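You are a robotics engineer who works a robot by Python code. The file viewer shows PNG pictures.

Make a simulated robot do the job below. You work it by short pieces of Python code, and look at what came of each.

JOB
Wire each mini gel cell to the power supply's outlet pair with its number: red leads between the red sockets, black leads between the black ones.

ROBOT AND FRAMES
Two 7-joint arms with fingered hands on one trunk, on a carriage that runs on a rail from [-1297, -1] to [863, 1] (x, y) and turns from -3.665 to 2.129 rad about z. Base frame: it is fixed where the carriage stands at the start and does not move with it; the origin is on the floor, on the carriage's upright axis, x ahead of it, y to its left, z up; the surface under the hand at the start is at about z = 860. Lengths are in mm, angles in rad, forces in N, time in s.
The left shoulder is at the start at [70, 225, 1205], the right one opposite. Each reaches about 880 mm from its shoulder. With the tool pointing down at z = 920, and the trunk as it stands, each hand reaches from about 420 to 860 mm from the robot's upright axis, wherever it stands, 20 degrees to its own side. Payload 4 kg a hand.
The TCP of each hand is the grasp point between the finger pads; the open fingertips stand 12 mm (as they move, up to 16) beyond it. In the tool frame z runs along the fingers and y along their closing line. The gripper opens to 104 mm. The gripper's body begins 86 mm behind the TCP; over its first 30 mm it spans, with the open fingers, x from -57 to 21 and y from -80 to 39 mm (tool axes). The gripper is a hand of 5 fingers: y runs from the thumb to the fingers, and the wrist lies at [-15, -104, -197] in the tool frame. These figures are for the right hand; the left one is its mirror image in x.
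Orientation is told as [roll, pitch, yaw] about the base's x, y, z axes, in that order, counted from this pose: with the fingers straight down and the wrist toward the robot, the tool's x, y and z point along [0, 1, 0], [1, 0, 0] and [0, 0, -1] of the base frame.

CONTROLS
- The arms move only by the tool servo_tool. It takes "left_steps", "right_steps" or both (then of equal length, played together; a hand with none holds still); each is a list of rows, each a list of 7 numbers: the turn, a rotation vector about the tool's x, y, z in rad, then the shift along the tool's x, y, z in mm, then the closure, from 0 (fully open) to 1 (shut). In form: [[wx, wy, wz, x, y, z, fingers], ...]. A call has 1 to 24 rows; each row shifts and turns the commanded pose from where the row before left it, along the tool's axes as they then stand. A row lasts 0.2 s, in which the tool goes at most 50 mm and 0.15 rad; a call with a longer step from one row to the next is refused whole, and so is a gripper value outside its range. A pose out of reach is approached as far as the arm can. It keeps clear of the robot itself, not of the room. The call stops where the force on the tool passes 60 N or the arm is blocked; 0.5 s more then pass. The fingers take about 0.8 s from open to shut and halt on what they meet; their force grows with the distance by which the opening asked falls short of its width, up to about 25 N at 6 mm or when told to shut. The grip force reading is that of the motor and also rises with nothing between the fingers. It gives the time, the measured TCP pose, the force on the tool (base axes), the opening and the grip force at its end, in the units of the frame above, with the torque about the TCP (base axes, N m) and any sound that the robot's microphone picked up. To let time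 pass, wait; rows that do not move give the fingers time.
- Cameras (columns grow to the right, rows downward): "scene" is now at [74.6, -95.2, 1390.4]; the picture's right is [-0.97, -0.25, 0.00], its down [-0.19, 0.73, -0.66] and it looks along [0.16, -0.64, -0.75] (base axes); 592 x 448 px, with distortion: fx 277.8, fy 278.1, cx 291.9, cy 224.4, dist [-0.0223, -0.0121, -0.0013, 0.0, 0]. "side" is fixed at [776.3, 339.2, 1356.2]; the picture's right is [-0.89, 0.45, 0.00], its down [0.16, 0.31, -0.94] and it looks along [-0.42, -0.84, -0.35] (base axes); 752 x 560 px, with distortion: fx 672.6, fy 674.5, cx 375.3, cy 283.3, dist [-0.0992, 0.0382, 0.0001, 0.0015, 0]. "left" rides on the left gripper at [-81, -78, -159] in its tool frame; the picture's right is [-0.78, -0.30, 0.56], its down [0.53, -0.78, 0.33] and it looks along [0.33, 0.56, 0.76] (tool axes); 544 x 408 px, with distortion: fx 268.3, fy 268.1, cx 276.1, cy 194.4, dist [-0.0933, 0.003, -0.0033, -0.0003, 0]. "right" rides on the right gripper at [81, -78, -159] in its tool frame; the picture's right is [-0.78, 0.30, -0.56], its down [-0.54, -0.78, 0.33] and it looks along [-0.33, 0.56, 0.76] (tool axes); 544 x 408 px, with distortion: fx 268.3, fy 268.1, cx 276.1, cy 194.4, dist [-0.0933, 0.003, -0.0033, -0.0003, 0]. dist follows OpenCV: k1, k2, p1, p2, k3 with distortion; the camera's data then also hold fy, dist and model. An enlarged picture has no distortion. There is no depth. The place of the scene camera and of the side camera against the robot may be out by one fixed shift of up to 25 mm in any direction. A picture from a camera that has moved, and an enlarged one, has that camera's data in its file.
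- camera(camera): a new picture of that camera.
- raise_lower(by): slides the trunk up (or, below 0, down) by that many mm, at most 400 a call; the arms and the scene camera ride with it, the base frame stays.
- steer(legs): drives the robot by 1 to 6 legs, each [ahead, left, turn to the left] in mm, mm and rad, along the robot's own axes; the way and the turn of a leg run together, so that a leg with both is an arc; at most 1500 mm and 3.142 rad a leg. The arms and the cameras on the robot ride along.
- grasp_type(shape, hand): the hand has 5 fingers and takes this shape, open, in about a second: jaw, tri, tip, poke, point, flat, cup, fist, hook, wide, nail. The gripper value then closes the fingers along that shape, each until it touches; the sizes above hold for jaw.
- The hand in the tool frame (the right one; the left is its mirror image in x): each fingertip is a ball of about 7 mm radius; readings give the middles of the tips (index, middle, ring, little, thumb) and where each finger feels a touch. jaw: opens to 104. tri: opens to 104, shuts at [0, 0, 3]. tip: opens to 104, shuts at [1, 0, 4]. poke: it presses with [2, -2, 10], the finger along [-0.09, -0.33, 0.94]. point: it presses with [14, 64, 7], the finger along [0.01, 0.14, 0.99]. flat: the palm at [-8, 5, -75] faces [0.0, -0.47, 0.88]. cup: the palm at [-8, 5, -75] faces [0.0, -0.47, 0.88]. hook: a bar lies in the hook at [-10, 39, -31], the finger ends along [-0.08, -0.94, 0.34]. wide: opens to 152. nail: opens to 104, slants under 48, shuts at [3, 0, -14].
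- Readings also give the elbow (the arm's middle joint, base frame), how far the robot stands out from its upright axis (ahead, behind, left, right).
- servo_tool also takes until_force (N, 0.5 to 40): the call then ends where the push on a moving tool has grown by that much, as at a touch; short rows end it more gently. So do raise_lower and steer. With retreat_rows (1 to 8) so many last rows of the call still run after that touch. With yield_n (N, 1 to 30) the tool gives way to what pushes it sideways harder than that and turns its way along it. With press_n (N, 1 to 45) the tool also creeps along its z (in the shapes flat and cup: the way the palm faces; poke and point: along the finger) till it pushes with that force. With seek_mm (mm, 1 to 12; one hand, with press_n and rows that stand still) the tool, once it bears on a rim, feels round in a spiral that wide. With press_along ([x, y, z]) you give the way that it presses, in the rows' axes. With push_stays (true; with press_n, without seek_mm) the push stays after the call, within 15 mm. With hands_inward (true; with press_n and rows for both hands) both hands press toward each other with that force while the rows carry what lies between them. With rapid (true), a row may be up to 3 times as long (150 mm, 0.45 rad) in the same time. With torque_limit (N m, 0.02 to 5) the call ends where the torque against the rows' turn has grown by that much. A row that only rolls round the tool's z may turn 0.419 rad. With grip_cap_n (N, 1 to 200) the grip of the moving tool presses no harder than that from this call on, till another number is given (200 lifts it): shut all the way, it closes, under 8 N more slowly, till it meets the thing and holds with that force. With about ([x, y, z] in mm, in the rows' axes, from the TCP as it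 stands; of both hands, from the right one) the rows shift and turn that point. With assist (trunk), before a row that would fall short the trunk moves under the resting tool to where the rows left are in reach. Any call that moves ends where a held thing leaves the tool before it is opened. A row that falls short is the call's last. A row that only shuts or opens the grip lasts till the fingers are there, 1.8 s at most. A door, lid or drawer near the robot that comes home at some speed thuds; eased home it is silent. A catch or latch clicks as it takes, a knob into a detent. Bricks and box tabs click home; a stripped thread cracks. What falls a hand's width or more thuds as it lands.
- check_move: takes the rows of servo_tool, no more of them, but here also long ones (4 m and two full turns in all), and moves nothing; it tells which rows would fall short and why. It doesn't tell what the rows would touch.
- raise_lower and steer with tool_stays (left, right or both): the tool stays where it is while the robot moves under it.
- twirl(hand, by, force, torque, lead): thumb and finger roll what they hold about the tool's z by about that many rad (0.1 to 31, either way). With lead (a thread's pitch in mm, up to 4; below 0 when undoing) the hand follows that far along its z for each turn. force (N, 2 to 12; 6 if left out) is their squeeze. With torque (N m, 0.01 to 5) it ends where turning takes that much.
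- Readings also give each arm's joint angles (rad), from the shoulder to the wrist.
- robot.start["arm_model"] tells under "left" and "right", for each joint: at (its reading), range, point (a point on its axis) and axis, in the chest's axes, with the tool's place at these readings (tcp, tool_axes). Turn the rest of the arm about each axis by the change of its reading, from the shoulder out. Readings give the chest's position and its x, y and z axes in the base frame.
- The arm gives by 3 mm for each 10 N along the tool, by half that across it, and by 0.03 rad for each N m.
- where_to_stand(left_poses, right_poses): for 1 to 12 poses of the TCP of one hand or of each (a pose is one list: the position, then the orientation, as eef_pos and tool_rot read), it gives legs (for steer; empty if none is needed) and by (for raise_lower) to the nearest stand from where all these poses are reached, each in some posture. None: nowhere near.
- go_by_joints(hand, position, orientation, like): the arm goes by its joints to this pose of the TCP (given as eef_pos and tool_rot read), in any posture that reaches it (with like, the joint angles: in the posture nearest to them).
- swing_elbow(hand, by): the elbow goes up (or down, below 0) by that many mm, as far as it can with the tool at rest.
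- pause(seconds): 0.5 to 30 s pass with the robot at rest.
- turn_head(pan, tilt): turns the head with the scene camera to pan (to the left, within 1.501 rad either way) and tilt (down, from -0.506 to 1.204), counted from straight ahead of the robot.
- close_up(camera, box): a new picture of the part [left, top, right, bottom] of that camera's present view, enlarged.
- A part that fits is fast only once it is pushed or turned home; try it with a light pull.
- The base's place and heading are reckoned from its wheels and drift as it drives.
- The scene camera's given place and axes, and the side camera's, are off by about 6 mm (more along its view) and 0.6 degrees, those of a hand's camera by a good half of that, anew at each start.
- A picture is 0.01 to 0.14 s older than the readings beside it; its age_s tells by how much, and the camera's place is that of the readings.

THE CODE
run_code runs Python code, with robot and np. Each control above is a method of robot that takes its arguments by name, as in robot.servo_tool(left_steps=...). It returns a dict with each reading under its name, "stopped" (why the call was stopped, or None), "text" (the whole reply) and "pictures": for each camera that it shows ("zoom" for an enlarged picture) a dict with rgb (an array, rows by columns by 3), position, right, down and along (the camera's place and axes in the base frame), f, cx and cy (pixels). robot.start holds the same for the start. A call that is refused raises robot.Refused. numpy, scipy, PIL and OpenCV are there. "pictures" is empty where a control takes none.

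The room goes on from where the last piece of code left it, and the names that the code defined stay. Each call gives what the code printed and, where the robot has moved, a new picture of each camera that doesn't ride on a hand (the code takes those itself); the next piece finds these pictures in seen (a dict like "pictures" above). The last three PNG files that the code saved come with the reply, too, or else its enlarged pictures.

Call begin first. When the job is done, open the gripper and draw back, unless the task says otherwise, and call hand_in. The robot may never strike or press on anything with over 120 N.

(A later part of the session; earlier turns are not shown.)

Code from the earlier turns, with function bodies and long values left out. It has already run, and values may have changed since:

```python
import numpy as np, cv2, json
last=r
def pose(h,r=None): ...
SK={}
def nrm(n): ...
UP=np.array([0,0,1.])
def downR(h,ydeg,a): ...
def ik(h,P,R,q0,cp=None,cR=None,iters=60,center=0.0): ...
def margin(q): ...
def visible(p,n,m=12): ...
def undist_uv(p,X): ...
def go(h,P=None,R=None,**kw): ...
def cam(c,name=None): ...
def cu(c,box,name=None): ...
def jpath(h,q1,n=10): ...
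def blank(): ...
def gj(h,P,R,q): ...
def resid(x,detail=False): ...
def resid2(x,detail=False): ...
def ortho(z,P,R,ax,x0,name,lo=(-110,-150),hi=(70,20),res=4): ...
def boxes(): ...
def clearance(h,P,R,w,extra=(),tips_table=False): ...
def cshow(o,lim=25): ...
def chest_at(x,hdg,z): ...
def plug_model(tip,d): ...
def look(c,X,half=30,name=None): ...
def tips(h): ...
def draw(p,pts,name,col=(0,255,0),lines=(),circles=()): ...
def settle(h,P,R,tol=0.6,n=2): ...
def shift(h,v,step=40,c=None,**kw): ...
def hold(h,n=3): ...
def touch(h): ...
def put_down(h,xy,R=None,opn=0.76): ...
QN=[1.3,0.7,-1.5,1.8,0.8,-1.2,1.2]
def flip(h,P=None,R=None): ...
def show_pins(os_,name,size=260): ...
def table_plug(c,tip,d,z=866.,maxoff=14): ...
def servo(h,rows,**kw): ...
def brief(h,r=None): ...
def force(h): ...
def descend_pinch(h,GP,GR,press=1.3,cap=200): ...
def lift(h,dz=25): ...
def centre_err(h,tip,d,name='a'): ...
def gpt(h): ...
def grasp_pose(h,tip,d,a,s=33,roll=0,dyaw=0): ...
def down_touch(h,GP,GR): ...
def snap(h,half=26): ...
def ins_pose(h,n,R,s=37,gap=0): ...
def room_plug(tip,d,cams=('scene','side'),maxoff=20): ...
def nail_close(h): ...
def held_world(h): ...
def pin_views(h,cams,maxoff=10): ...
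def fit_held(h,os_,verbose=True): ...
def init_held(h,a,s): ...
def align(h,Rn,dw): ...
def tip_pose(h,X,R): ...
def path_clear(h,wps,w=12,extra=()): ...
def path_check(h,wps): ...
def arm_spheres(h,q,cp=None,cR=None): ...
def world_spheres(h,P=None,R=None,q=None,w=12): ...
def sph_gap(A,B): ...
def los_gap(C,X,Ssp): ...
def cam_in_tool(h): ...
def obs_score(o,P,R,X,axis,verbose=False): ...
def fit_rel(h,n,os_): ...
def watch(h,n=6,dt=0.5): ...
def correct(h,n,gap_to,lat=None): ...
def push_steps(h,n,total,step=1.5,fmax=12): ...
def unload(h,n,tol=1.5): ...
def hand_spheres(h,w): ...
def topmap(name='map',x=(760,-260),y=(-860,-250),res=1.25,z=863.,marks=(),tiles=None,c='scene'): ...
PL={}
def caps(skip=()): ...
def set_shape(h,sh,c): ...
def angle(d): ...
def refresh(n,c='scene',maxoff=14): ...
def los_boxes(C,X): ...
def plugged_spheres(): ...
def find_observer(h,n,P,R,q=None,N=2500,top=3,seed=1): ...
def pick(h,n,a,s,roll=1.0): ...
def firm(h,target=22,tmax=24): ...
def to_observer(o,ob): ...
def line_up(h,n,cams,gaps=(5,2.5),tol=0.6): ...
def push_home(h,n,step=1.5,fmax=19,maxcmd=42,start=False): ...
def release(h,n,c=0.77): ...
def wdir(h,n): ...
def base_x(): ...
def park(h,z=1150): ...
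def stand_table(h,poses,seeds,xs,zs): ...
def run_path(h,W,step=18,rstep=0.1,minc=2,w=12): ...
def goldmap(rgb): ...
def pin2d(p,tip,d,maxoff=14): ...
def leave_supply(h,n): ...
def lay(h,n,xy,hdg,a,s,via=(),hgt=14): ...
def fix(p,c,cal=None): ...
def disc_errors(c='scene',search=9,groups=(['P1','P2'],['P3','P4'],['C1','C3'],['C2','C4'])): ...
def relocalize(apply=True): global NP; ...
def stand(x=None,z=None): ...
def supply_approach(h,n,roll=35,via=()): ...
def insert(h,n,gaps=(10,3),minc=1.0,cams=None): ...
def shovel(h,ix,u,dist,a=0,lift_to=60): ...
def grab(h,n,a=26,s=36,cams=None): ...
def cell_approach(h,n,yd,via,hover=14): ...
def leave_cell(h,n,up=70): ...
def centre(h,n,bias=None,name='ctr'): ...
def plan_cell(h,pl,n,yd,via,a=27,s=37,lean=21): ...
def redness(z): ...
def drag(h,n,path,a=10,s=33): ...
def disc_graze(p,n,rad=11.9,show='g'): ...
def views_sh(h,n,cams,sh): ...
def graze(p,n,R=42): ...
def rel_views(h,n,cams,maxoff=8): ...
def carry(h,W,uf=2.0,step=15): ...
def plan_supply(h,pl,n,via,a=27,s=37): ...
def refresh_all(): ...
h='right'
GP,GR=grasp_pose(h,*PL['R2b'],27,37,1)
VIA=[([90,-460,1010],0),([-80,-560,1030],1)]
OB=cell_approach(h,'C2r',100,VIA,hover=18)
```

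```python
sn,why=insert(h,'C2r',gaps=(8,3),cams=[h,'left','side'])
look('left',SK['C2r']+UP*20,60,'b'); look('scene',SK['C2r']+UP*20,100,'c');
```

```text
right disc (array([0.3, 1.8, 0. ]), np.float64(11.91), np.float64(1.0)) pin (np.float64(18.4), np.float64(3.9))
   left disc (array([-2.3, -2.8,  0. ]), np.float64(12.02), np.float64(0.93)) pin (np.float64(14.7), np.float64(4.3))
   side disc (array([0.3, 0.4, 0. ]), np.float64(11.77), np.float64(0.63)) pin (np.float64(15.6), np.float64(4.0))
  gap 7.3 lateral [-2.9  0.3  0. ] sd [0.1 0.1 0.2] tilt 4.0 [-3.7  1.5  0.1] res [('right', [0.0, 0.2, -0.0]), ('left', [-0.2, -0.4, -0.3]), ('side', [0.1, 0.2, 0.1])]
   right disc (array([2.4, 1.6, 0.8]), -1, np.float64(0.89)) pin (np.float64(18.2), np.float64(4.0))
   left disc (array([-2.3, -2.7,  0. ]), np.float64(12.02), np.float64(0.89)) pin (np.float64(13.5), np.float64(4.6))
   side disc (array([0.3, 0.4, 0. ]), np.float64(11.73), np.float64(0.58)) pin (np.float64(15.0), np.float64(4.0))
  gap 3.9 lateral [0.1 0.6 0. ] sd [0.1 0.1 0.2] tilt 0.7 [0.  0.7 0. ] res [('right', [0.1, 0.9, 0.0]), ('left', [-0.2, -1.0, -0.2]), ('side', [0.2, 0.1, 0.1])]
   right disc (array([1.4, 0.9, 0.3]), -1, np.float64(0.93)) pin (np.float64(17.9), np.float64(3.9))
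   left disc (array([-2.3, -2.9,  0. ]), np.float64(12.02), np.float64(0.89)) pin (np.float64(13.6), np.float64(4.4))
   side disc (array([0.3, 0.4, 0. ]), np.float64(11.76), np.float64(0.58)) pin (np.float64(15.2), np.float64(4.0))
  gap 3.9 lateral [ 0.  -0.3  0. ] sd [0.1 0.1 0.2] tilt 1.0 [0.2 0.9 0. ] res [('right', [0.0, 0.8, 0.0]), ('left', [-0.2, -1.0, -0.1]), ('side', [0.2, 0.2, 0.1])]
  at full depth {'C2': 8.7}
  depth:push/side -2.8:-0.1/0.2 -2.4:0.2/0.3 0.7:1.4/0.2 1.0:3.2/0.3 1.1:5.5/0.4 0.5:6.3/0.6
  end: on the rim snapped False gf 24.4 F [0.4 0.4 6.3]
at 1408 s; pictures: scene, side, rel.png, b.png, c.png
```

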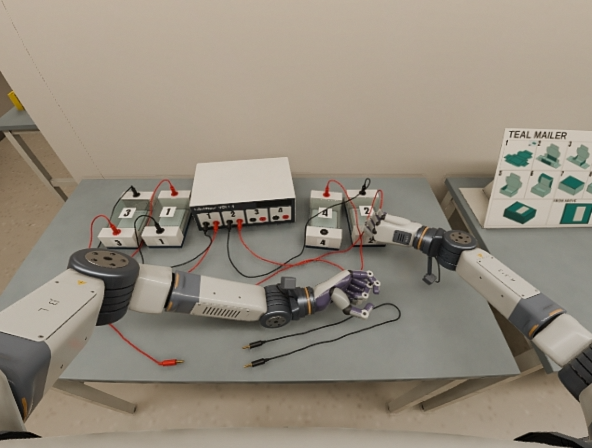

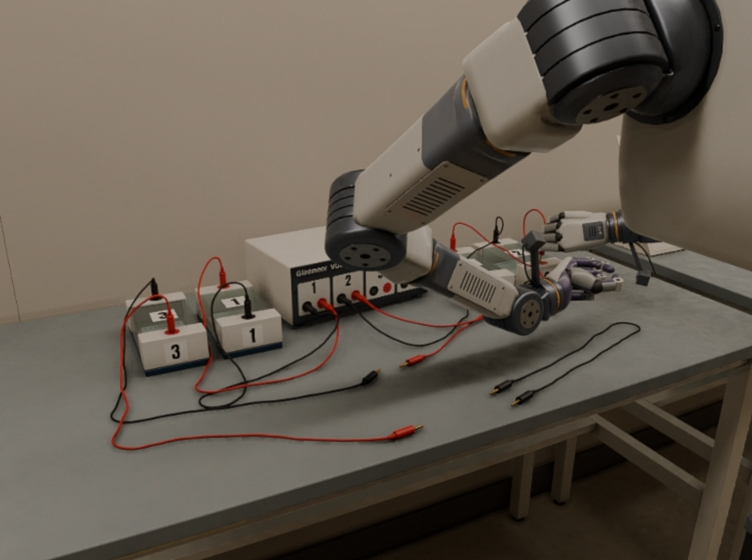

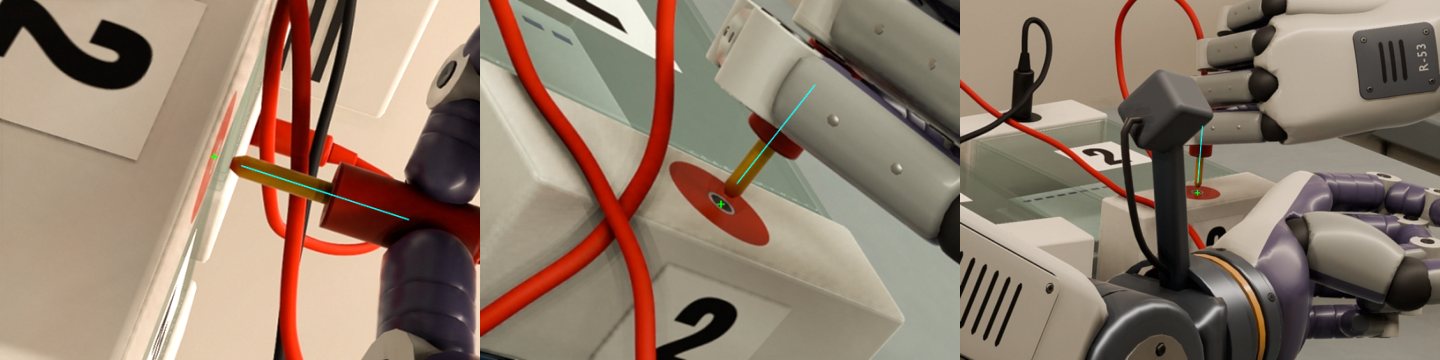

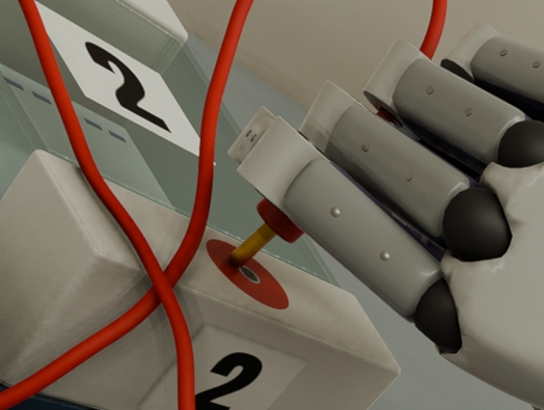

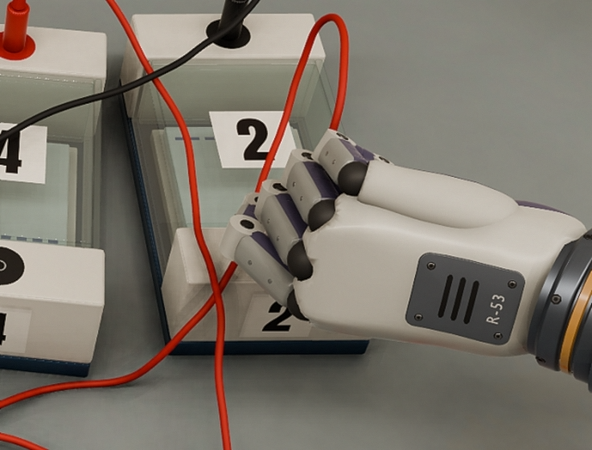

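```python
P_rim=pose(h)[0].copy(); print('tip by kinematics',held_world(h)[0]-SK['C2r'])
look(h,SK['C2r']+UP*8,25,'a')
shift(h,UP*8,step=2); hold(h,3); brief(h); print(touch(h),'tip by kinematics',held_world(h)[0]-SK['C2r'])
gap,lat,d=fit_rel(h,'C2r',rel_views(h,'C2r',[h,'left','side']))
```

```text
tip by kinematics [ 2.   0.3 -0.5]
right t 1410.0 pos [-93.6, -642.7, 957.5] F [-0.29, 0.03, 0.25] w 4.2 gf 10.7 
[[3.6, 3.9, -12.6], None, None, None, [1.9, -6.9, -11.5]] tip by kinematics [0.1 0.6 2.6]
   right disc (array([0.9, 0.6, 0.3]), -1, np.float64(0.84)) pin (np.float64(17.7), np.float64(3.9))
   left disc (array([3.5, 3. , 0. ]), np.float64(11.74), np.float64(0.86)) pin (np.float64(15.3), np.float64(4.5))
   side disc (array([0.3, 0.4, 0. ]), np.float64(11.78), np.float64(0.57)) pin (np.float64(16.5), np.float64(3.9))
  gap 3.4 lateral [ 3.5 -0.2  0. ] sd [0.1 0.1 0.2] tilt 5.8 [5.7 1.  0.3] res [('right', [0.0, 0.2, 0.0]), ('left', [-0.1, -0.5, 0.2]), ('side', [0.1, 0.3, 0.0])]
at 1410 s; pictures: scene, side, a.png, rel.png
```

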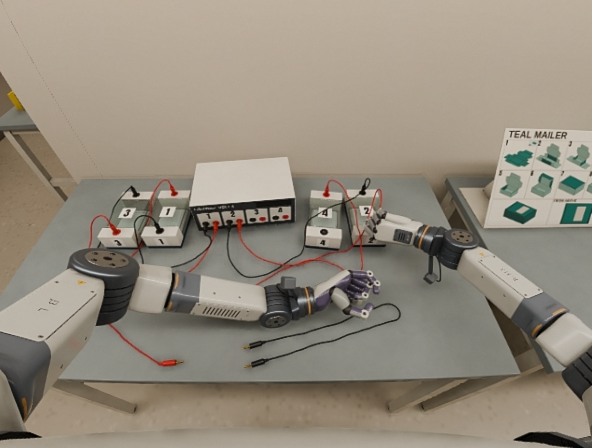

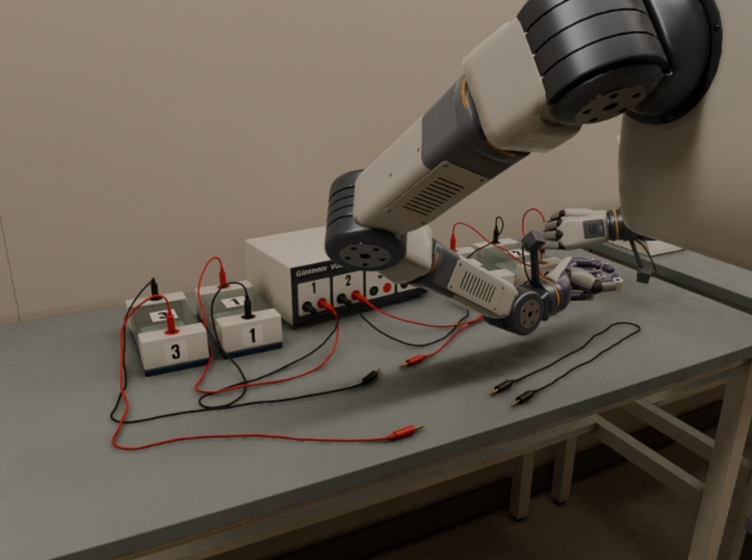

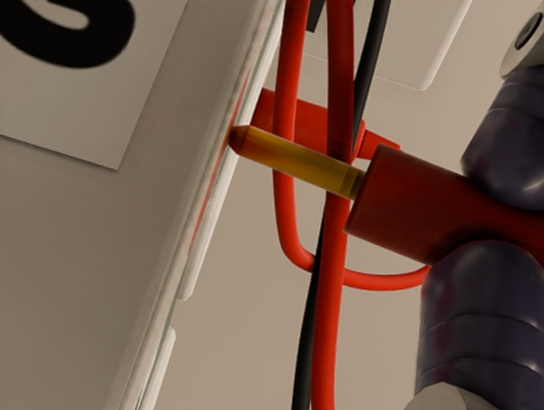

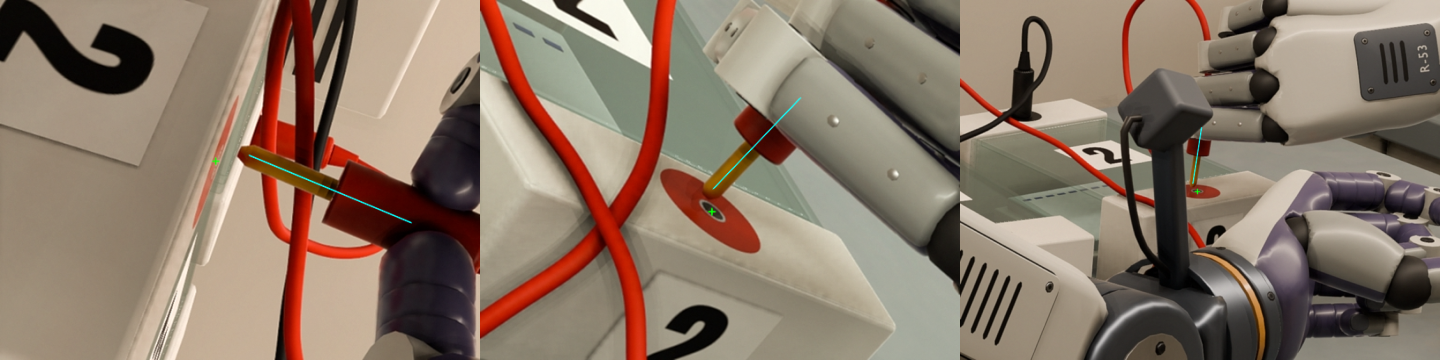

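```python
def creep_in(h,n,cams,tol=0.7):
    N=nrm(n)
    for i in range(10):
        gap,lat,d=fit_rel(h,n,rel_views(h,n,cams)); e=np.linalg.norm(lat); tilt=np.degrees(np.arccos(-d@N))
        if tilt>3.5: correct(h,n,max(gap,4)); continue
        if gap<2.0 and e<tol: return True
        shift(h,-lat*(e>0.35)-N*np.clip(gap-(1.0 if e<1.2 else 2.0),-1,2.0)); hold(h,3)
    return False
ok=creep_in(h,'C2r',[h,'left','side']); print(ok)
if ok:
    print(cshow(clearance(h,pose(h)[0]-UP*21,pose(h)[1],12),12))
    sn,why=push_home(h,'C2r')
look('left',SK['C2r']+UP*20,60,'b');
```

```text
right disc (array([0.9, 0.6, 0.3]), -1, np.float64(0.85)) pin (np.float64(18.0), np.float64(4.0))
   left disc (array([3.5, 2.9, 0. ]), np.float64(11.73), np.float64(0.87)) pin (np.float64(15.2), np.float64(4.6))
   side disc (array([0.3, 0.4, 0. ]), np.float64(11.81), np.float64(0.56)) pin (np.float64(16.5), np.float64(3.9))
  gap 3.3 lateral [ 3.6 -0.2  0. ] sd [0.1 0.1 0.2] tilt 5.9 [5.8 1.1 0.3] res [('right', [0.0, 0.2, 0.0]), ('left', [-0.1, -0.4, 0.1]), ('side', [0.1, 0.2, -0.1])]
   right disc (array([ 1.2,  0.8, -0. ]), -1, np.float64(1.0)) pin (np.float64(18.0), np.float64(3.9))
   left disc (array([3.5, 2.9, 0. ]), np.float64(11.73), np.float64(0.88)) pin (np.float64(13.7), np.float64(4.4))
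   side disc (array([0.2, 0.1, 0. ]), np.float64(11.79), np.float64(0.61)) pin (np.float64(15.2), np.float64(3.9))
  gap 4.1 lateral [ 0.  -0.9  0. ] sd [0.1 0.1 0.2] tilt 0.5 [-0.1 -0.5  0. ] res [('right', [0.0, 0.5, -0.0]), ('left', [-0.1, -0.7, 0.0]), ('side', [0.1, 0.1, -0.0])]
   right disc (array([1.9, 1.3, 0.6]), -1, np.float64(1.0)) pin (np.float64(17.8), np.float64(3.9))
   left disc (array([3.5, 3. , 0. ]), np.float64(11.74), np.float64(0.88)) pin (np.float64(12.0), np.float64(4.4))
   side disc (array([0.3, 0.4, 0. ]), np.float64(11.78), np.float64(0.57)) pin (np.float64(13.7), np.float64(4.0))
  gap 3.3 lateral [0.1 0.1 0. ] sd [0.1 0.1 0.2] tilt 0.4 [ 0.  -0.4  0. ] res [('right', [0.1, 1.4, 0.0]), ('left', [-0.1, -1.3, -0.1]), ('side', [0.1, -0.2, 0.1])]
   right disc (array([0.9, 0.6, 0. ]), -1, np.float64(0.94)) pin (np.float64(15.8), np.float64(3.9))
   left disc (array([3.5, 3. , 0. ]), np.float64(11.74), np.float64(0.89)) pin (np.float64(7.9), np.float64(4.5))
   side disc (array([0.3, 0.2, 0. ]), np.float64(11.79), np.float64(0.59)) pin (np.float64(11.3), np.float64(4.0))
  gap 2.8 lateral [-0.5  0.9  0. ] sd [0.1 0.2 0.2] tilt 1.9 [-1.8  0.6  0. ] res [('right', [0.1, 1.6, -0.0]), ('left', [-0.1, -1.1, -0.0]), ('side', [0.1, -0.6, -0.3])]
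   right disc (array([ 1.8,  1.3, -0.3]), -1, np.float64(0.93)) pin (np.float64(14.3), np.float64(3.9))
   left disc (array([3.5, 2.9, 0. ]), np.float64(11.74), np.float64(0.88)) pin (np.float64(5.7), np.float64(4.5))
   side disc (array([0.4, 0.4, 0. ]), np.float64(11.82), np.float64(0.57)) pin (np.float64(9.2), np.float64(3.9))
  gap 2.5 lateral [-0.1 -0.1  0. ] sd [0.1 0.2 0.2] tilt 2.0 [-1.6  1.1  0. ] res [('right', [0.1, 1.9, 0.0]), ('left', [-0.1, -1.2, 1.2]), ('side', [0.0, -0.8, -0.4])]
   right disc (array([ 1.3,  0.9, -0. ]), -1, np.float64(0.88)) pin (np.float64(13.1), np.float64(3.9))
   left disc (array([3.4, 2.8, 0. ]), np.float64(11.75), np.float64(0.91)) pin None
   side disc (array([ 0.3, -0. ,  0. ]), np.float64(11.89), np.float64(0.61)) pin (np.float64(9.8), np.float64(3.8))
  gap 1.1 lateral [ 0.2 -0.1  0. ] sd [0.1 0.2 0.3] tilt 2.2 [-1.7  1.4  0. ] res [('right', [0.0, 0.6, 0.0]), ('side', [-0.0, -0.6, -0.1])]
True
{'C2': 5.9}
  depth:push/side -0.2:1.6/0.2 2.4:1.4/0.4 3.9:1.0/0.5 4.4:2.2/0.8 5.7:2.3/0.9 8.0:2.9/0.8 8.2:3.7/0.5 8.6:5.1/0.6 9.2:5.0/0.7 9.7:7.3/0.9 11.2:8.7/0.9 11.7:9.9/1.2 11.7:11.2/0.8 12.1:13.2/1.6 16.4:8.8/0.4['snap'] 16.5:11.8/0.0
  end: home snapped True gf 25.6 F [ 0.  -0.  11.8]
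at 1433 s; pictures: scene, side, rel.png, b.png
```

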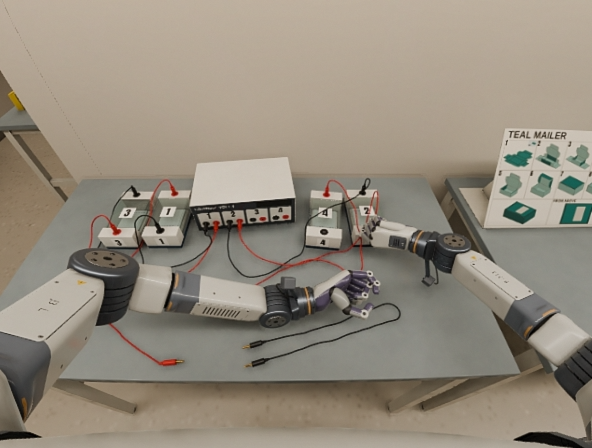

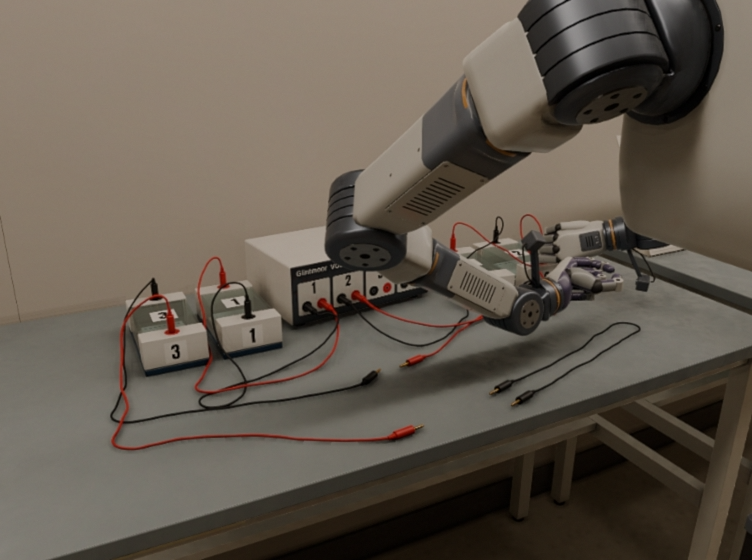

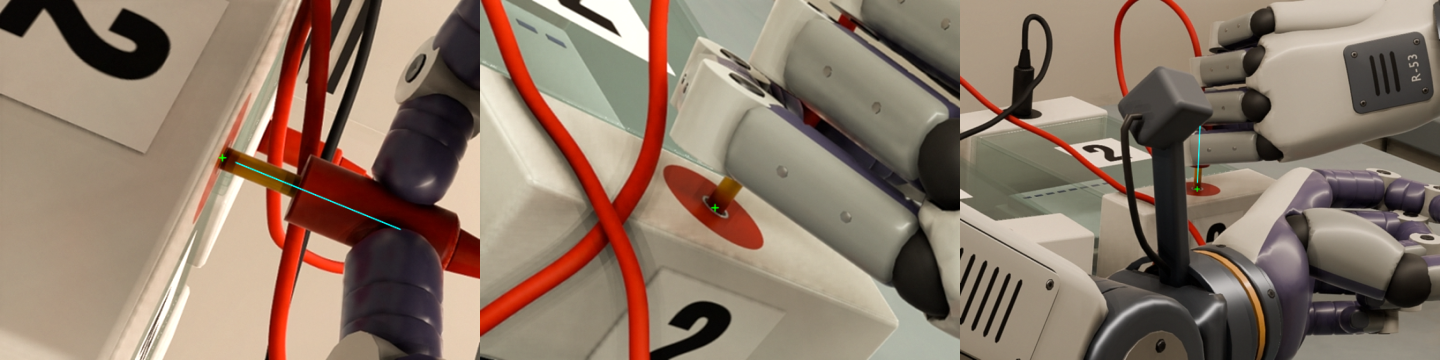

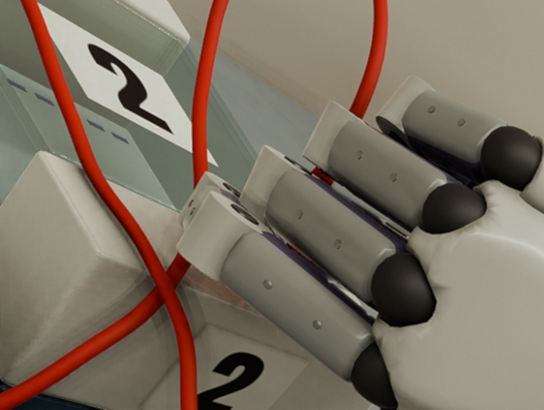

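```python
release(h,'C2r'); w=wdir(h,'C2r'); print(w)
r=shift(h,w*22+UP*3,step=4,until_force=2.5); print(r['stopped']); r=shift(h,w*25+UP*12,step=5,until_force=2.5); hold(h); brief(h); print(r['stopped'],touch(h))
look(h,SK['C2r']+UP*25,50,'a'); look('left',SK['C2r']+UP*20,60,'b'); look('scene',SK['C2r']+UP*20,100,'c');
```

```text
right t 1439.3 pos [-92.1, -642.7, 935.1] F [-0.2, 0.68, -1.64] w 3.8 gf 18.5 
right t 1441.3 pos [-92.7, -642.7, 936.9] F [0.17, 0.0, -0.34] w 24.2 gf 0.1 
   None
[-0.2  1.   0. ]
None
right t 1445.3 pos [-100.6, -596.0, 952.7] F [-0.02, -0.16, -0.12] w 24.2 gf 0.0 
None None
at 1445 s; pictures: scene, side, a.png, b.png, c.png
```

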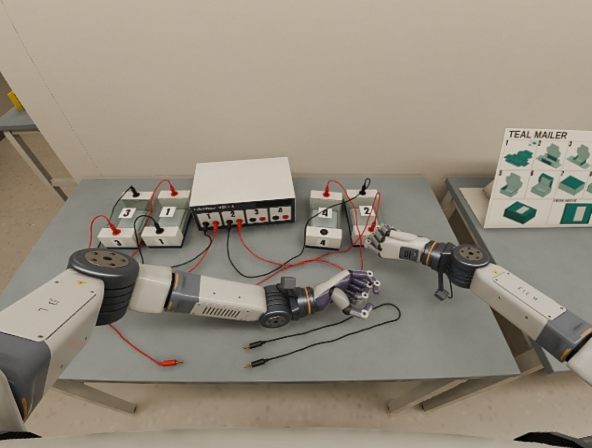

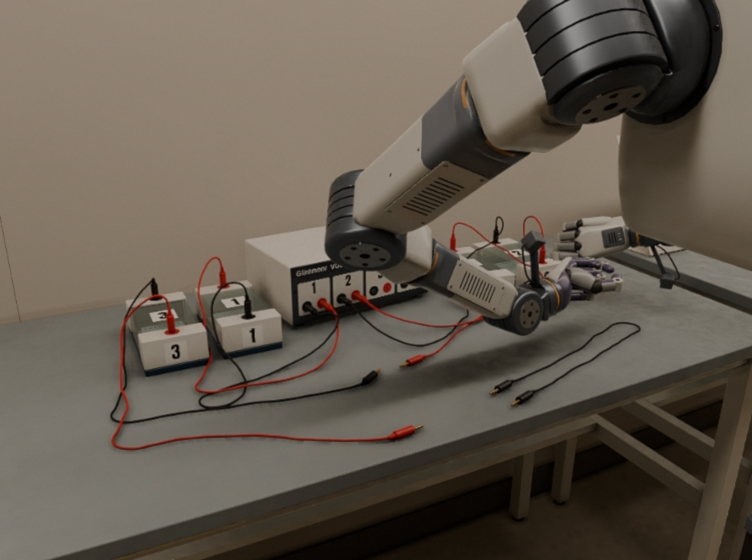

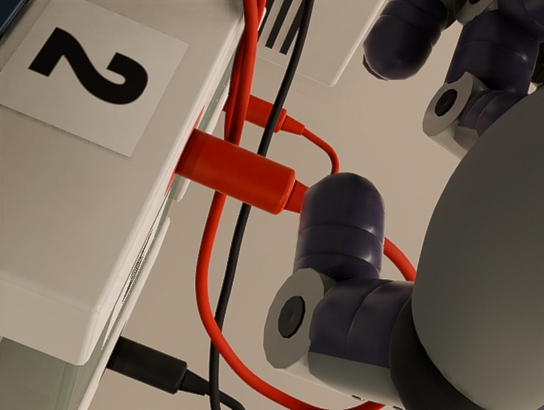

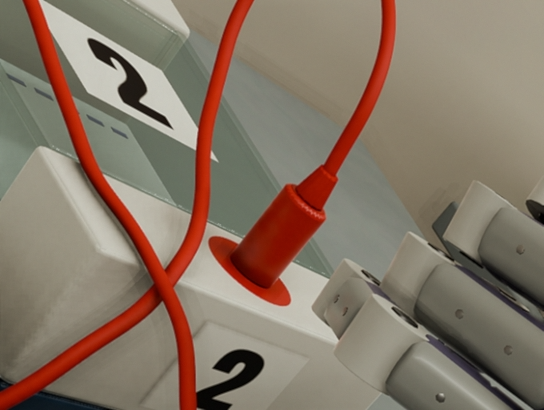

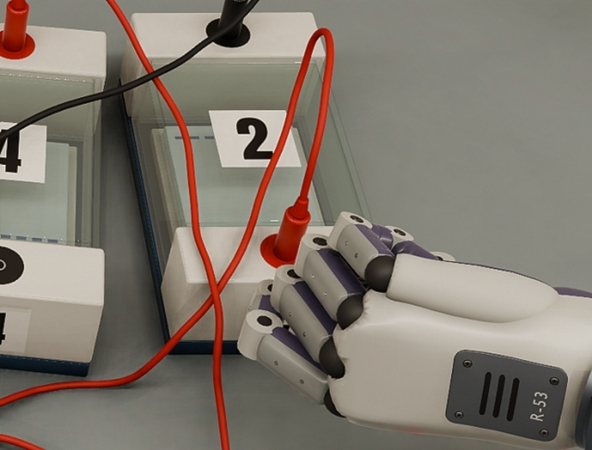

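```python
r=shift(h,w*25+UP*80,step=10,until_force=2.5); print(r['stopped'])
park('left'); park('right'); refresh_all()
init_held(h,22,37)
for yaw in range(30,131,10):
    Rd=downR(h,yaw,22); P,R=tip_pose(h,SK['C4k']-UP*19,Rd); q,e,pp=ik(h,P,R,QN,center=0.4,iters=60)
    print(yaw,cshow(clearance(h,P,R,24),45),'e %.4f'%e,'margin %.2f'%margin(q).min(),np.round(q,2).tolist(),pp[3])
topmap(x=(450,-300),y=(-850,-250),res=1.6,marks=[(n,PL[n][0]) for n in PL],tiles=(2,2))
```

```text
None
  OFF by 3.1 mm 0.010 rad
  parked left [1.051, 1.583, -1.089, 2.103, 1.461, -0.826, 0.686]
  OFF by 3.2 mm 0.004 rad
  parked right [2.145, 1.562, -2.173, 2.1, 1.468, -0.824, 0.684]
   L3b scene [ 351.8 -466.3  866. ] -57 L 19.8
   L4b scene [ 374.  -298.9  866. ] -85 L 19.4
   R1b scene [ 322.4 -460.3  866. ] 102 L 17.9
   R4a scene [ 247.8 -327.   866. ] 106 L 18.6
   R4b scene [ 240.1 -287.1  866. ] 106 L 18.8
30 {'C4': 10.7, 'table': 39.2} e 0.0000 margin 0.59 [0.6, 0.19, -1.13, 1.35, -0.66, -1.32, 0.24] [-126.  -265.2 1063.4]
40 {'C4': 10.7, 'table': 39.2} e 0.0000 margin 0.70 [0.6, 0.3, -1.18, 1.45, -0.62, -1.18, 0.22] [-162.5 -261.5 1069.4]
50 {'C4': 10.7, 'table': 39.2} e 0.0000 margin 0.80 [0.62, 0.4, -1.22, 1.53, -0.58, -1.02, 0.21] [-196.3 -258.8 1080.2]
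60 {'C4': 10.7, 'table': 39.2} e 0.0000 margin 0.90 [0.64, 0.49, -1.25, 1.57, -0.55, -0.84, 0.2] [-225.6 -255.7 1093.2]
70 {'C4': 10.7, 'table': 39.2} e 0.0000 margin 0.93 [0.66, 0.58, -1.28, 1.59, -0.55, -0.63, 0.21] [-249.9 -253.7 1107.8]
80 {'C4': 10.7, 'table': 39.2, 'C2': 44.5} e 0.0000 margin 0.94 [0.71, 0.64, -1.32, 1.57, -0.58, -0.41, 0.26] [-268.9 -255.5 1124.7]
90 {'C4': 10.7, 'table': 39.2, 'C2': 43.1} e 0.0000 margin 0.99 [0.76, 0.69, -1.36, 1.52, -0.79, -0.19, 0.47] [-281.3 -259.9 1140.6]
100 {'C4': 10.7, 'table': 39.2, 'C2': 40.3} e 0.0000 margin 1.05 [0.6, 0.65, -1.06, 1.45, -1.1, 0.18, 0.58] [-272.2 -235.2 1111.2]
110 {'C4': 10.7, 'C2': 35.5, 'table': 39.2} e 0.0000 margin 1.03 [0.62, 0.63, -1.01, 1.34, -0.89, 0.44, 0.31] [-267.1 -242.  1112. ]
120 {'C4': 10.7, 'C2': 32.8, 'C2rc': 38.6, 'table': 39.2} e 0.0000 margin 1.01 [0.7, 0.61, -1.04, 1.21, -0.78, 0.68, 0.17] [-260.3 -260.8 1122. ]
130 {'C4': 10.7, 'C2rc': 17.3, 'C2': 29.9, 'C2r': 33.7, 'table': 39.2} e 0.0000 margin 0.96 [0.8, 0.56, -1.13, 1.03, -0.68, 0.92, 0.05] [-247.3 -286.5 1136.5]
at 1459 s; pictures: scene, side, map.png
```

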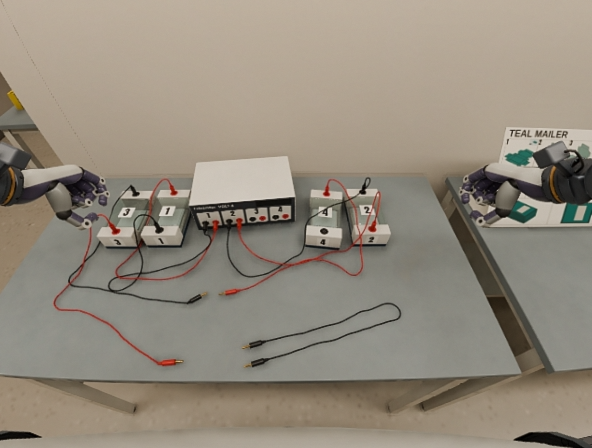

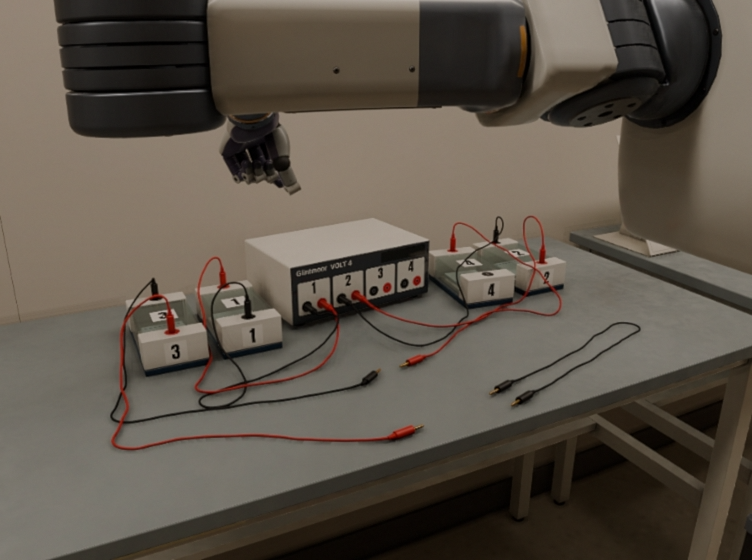

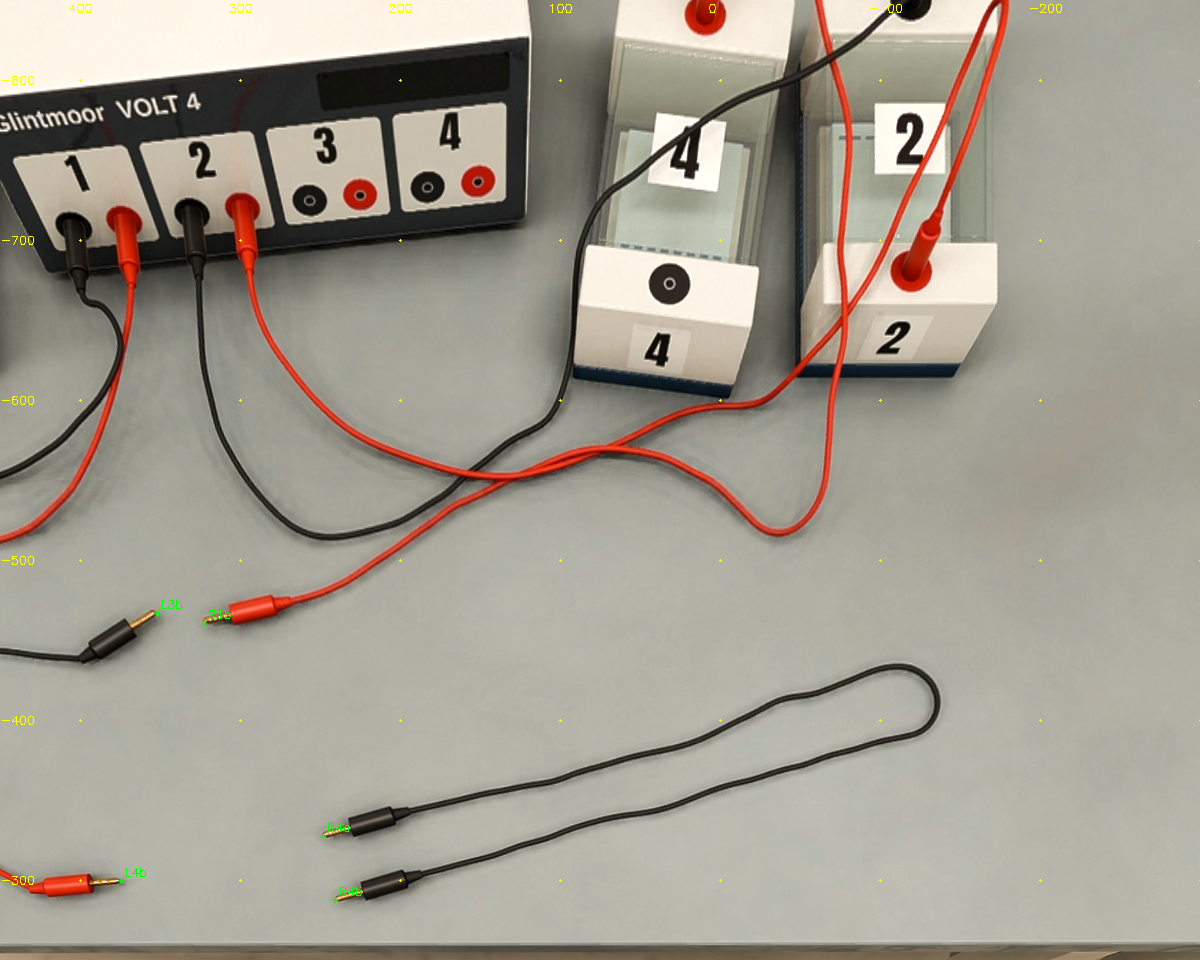

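```python
h='right'; set_shape(h,'tip',0.78)
GP,GR=grasp_pose(h,*PL['R4a'],5,33,-0.5); go(h,GP+np.array([-80,-80,190]),GR,quiet=True)
drag(h,'R4a',[(0,-25,-6),(-3,-50,-12)],a=5,s=33); print(last['right_joint angles'])
```

```text
OFF by 3.0 mm 0.002 rad
  clear {'R4b': 7.5, 'R4bb': 11.8}
right t 1473.4 pos [216.8, -336.8, 872.7] F [-0.22, -0.08, 0.41] w 25.4 gf 0.0 
  touch None [array([ 222.1, -354.3,  869.2]), array([ 213.7, -317.7,  870.7])]
  hand cam: tip [ 248.7 -327.5  866. ] s 32.0, plug off toward index 0.2, yaw -0.4
   [[0.3, 5.3, 5.8], None, None, None, [0.3, -6.4, 5.6]] 4.1 [-0.1 -0.6  1.5]
   [[0.6, 3.9, 5.2], None, None, None, [0.8, -5.8, 5.0]]
   R4a right [ 249.3 -384.8  866. ] 93 L 18.9
[1.08, 0.213, -1.81, 2.018, 0.332, -1.592, 1.869]
at 1482 s; pictures: scene, side, ctr.png
```

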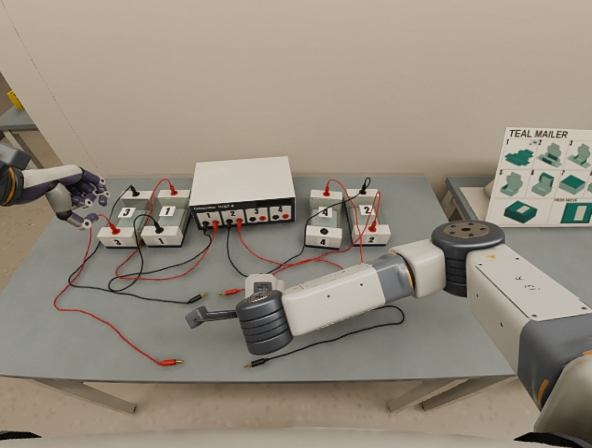

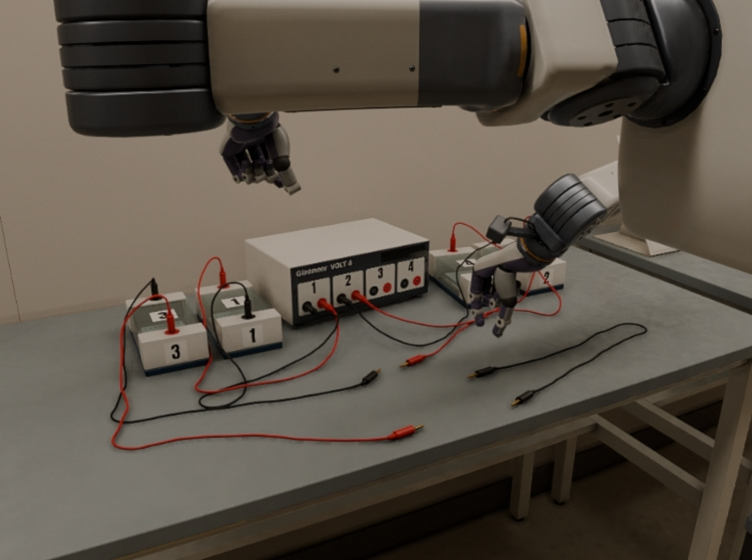

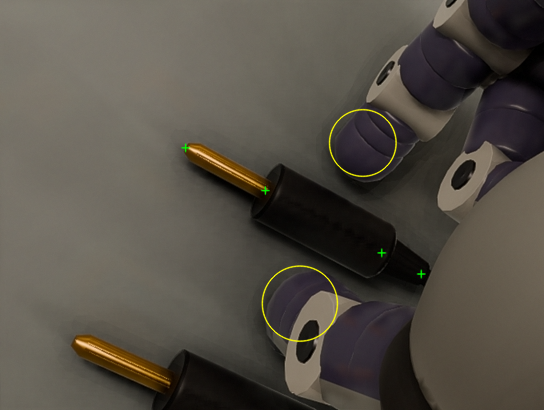

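```python
drag(h,'R4b',[(3,-14,-4),(5,-28,-8)],a=5,s=33); refresh('R4a',h,maxoff=20)
shift(h,UP*20); set_shape(h,'nail',0.78)
VIA=[([170,-450,1000],0),([60,-550,1020],1)]
print(plan_cell(h,'R4a','C4k',72,VIA))
```

```text
clear {}
right t 1489.3 pos [209.5, -297.2, 871.8] F [-0.17, 0.24, 0.31] w 24.5 gf 0.0 
  touch None [array([ 214.8, -315.9,  867.9]), array([ 204. , -277.7,  869.5])]
  hand cam: tip [ 241.1 -287.   866. ] s 33.1, plug off toward index -0.4, yaw -0.5
   [[2.3, 6.3, 6.9], None, None, None, [0.1, -6.5, 3.9]] 4.1 [ 0.  -0.5  1.8]
   [[1.9, 4.1, 5.6], None, None, None, [1.3, -7.4, 4.2]]
   R4b right [ 248.1 -316.5  866. ] 98 L 19.0
   R4a right [ 247.6 -383.   866. ] 93 L 18.9
{'table': 2.2, 'C4': 9.7} every row is in reach pick {'table': 2.2}
True
at 1502 s; pictures: scene, side, ctr.png
```

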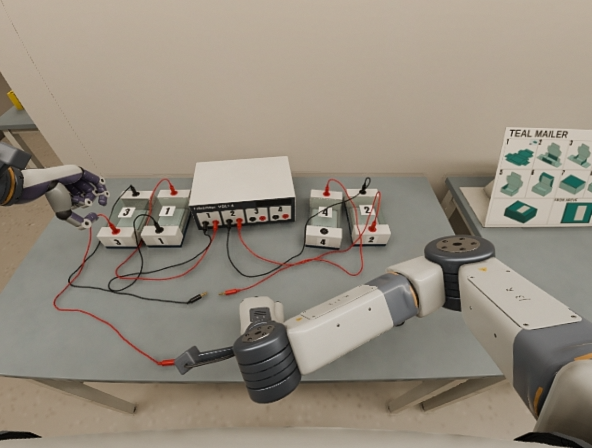

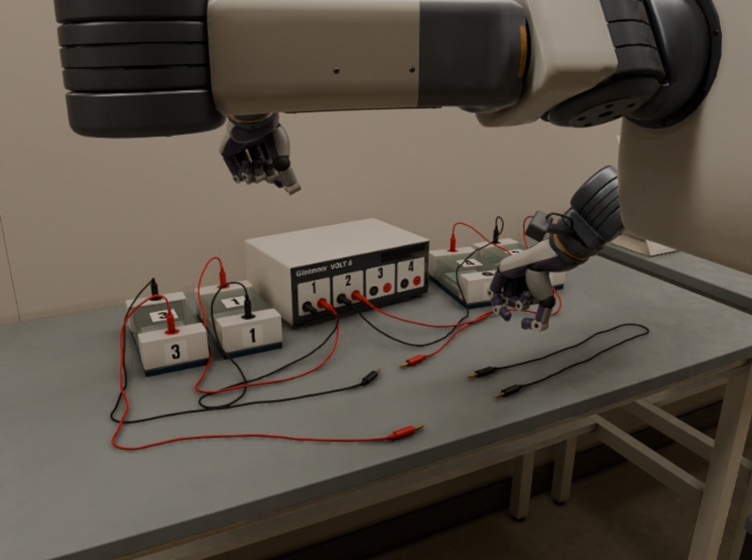

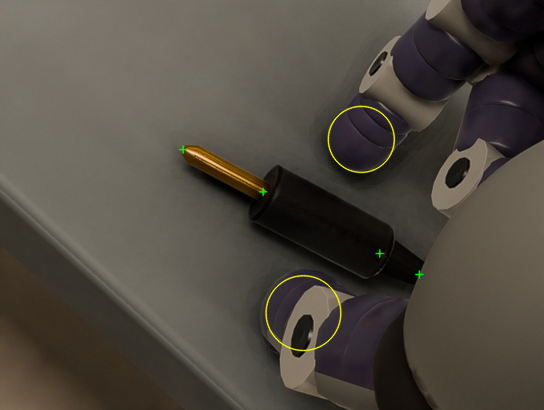

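```python
grab(h,'R4a',27,37,cams=[h,'side','scene'])
```

```text
clear {'table': 2.2}
right t 1510.1 pos [213.4, -384.7, 854.8] F [0.05, 0.34, 1.85] w 22.2 gf 0.1 
  touch [[-2.8, 21.3, -7.6], None, None, None, None] [array([ 210.1, -404.2,  867. ]), array([ 207.1, -366.2,  869.8])]
  hand cam: tip [ 249.1 -384.2  866. ] s 40.6, plug off toward index 0.7, yaw 1.0
right t 1512.5 pos [213.3, -384.3, 854.1] F [-0.45, 0.15, 3.45] w 7.1 gf 5.2 
   [[2.7, 6.0, -12.5], None, None, None, [2.2, -7.1, -15.0]]
right t 1514.1 pos [214.2, -384.5, 860.6] F [0.07, 0.12, -0.09] w 8.3 gf 2.9 
   [[3.0, 4.3, -11.9], None, None, None, [3.2, -6.6, -14.6]]
right t 1516.7 pos [214.6, -384.2, 879.4] F [0.2, -0.3, -0.9] w 4.8 gf 11.2 
   no pin in scene None
  held: tip [36.6 -4.6  5. ] sd [0.3 0.4 0.7] lean 25.2 side -4.2 s 39.2 axis at grip [  1.2  -1.7 -11.7]
   res [('right', [0.0, 0.1, -0.0]), ('side', [-0.4, -2.0, 0.1])]
at 1517 s; pictures: scene, side, ctr.png
```

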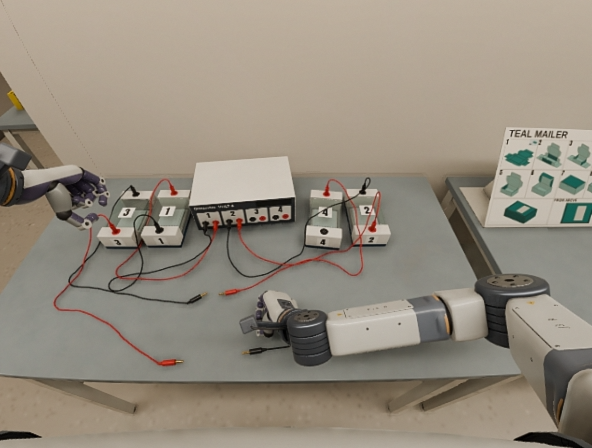

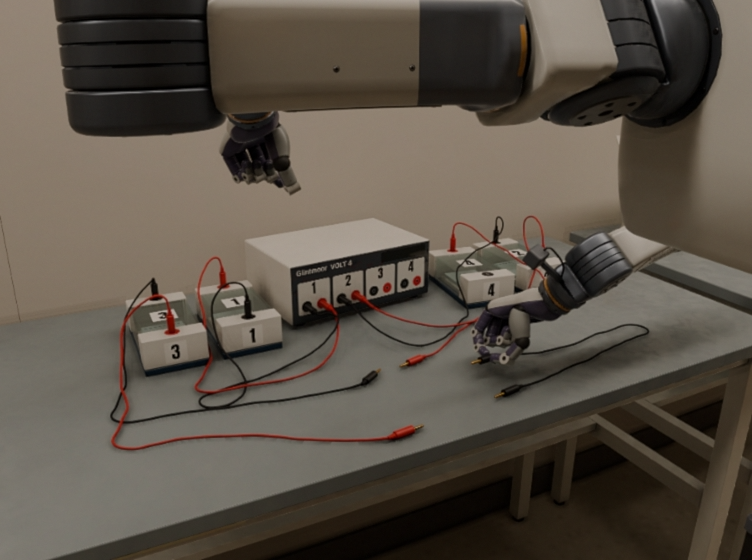

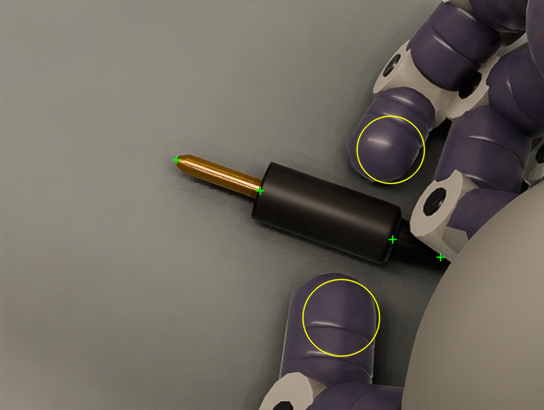

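```python
OB=cell_approach(h,'C4k',72,VIA,hover=18)
look('scene',SK['C4k']+UP*20,130,'b'); look('side',SK['C4k']+UP*20,130,'c');
```

```text
at full depth {'C4': 11.4}
  path {} every row is in reach
right t 1526.7 pos [40.1, -635.7, 975.5] F [0.1, 0.5, 0.5] w 4.0 gf 11.5 
  q [1.358, 0.562, -2.173, 1.7, -0.513, -0.867, 0.96] elbow [-249.4, -356.3, 1269.7] [[3.3, 2.3, -10.9], None, None, None, [4.3, -7.8, -10.5]]
  obs [ 163.1 -611.3  965.9] [-1.15, -0.33, -1.52] {'los': 11.1, 'az': 65.3, 'el': 29.7, 'dist': 304.5, 'clear': 42.7, 'gap': 70.0, 'margin': 1.0}
  obs [ 162.4 -579.6  932.2] [-0.91, -0.4, -2.08] {'los': 12.0, 'az': 69.2, 'el': 24.7, 'dist': 308.5, 'clear': 44.8, 'gap': 53.4, 'margin': 0.7}
  obs [ 286.2 -573.6  957. ] [-0.99, -0.08, -1.37] {'los': 12.1, 'az': 69.8, 'el': 27.8, 'dist': 394.0, 'clear': 53.7, 'gap': 190.8, 'margin': 0.8}
  obs [ 281.3 -604.6  986.7] [-0.91, -0.4, -1.55] {'los': 12.1, 'az': 69.8, 'el': 27.8, 'dist': 394.0, 'clear': 49.5, 'gap': 184.6, 'margin': 1.0}
at 1527 s; pictures: scene, side, b.png, c.png
```

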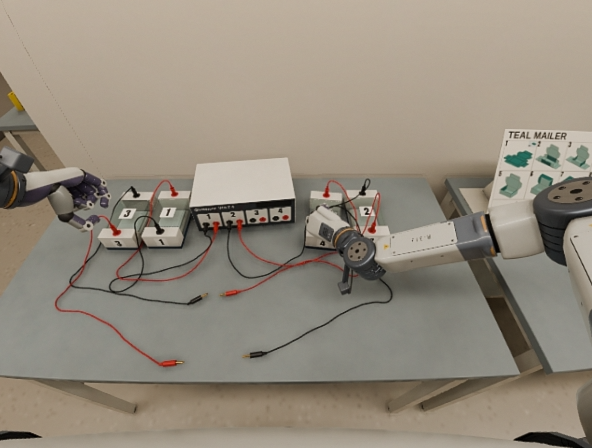

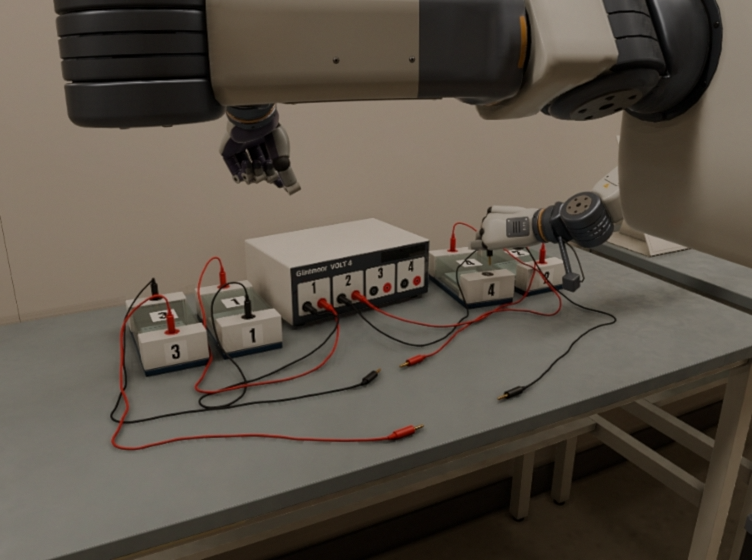

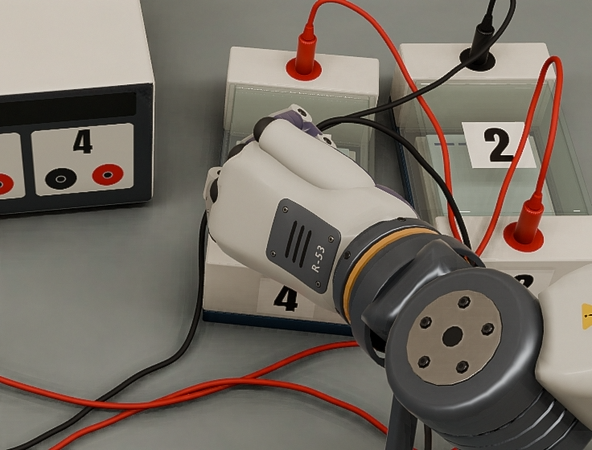

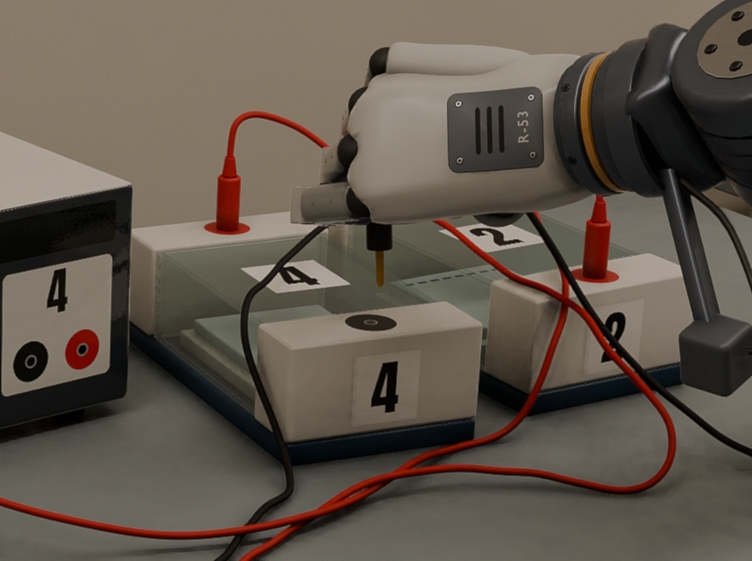

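```python
to_observer('left',OB[2]); fit_rel(h,'C4k',rel_views(h,'C4k',[h,'left','side']))
```

```text
obs path {} every row is in reach
  gap to other arm 194
   right disc (array([ 2.2, -5.3,  0. ]), np.float64(12.34), np.float64(1.0)) pin (np.float64(19.0), np.float64(3.9))
   left disc (array([1.3, 2.3, 0. ]), np.float64(11.84), np.float64(1.0)) pin (np.float64(18.1), np.float64(4.2))
   side disc (array([0.2, 0.1, 0. ]), np.float64(11.82), np.float64(0.97)) pin (np.float64(17.0), np.float64(3.9))
  gap 19.3 lateral [2.8 2.  0. ] sd [0.1 0.2 0.2] tilt 6.0 [5.4 2.7 0.3] res [('right', [-0.0, -0.1, 0.0]), ('left', [0.0, 0.2, -0.1]), ('side', [-0.0, -0.0, -0.0])]
at 1530 s; pictures: scene, side, rel.png
```

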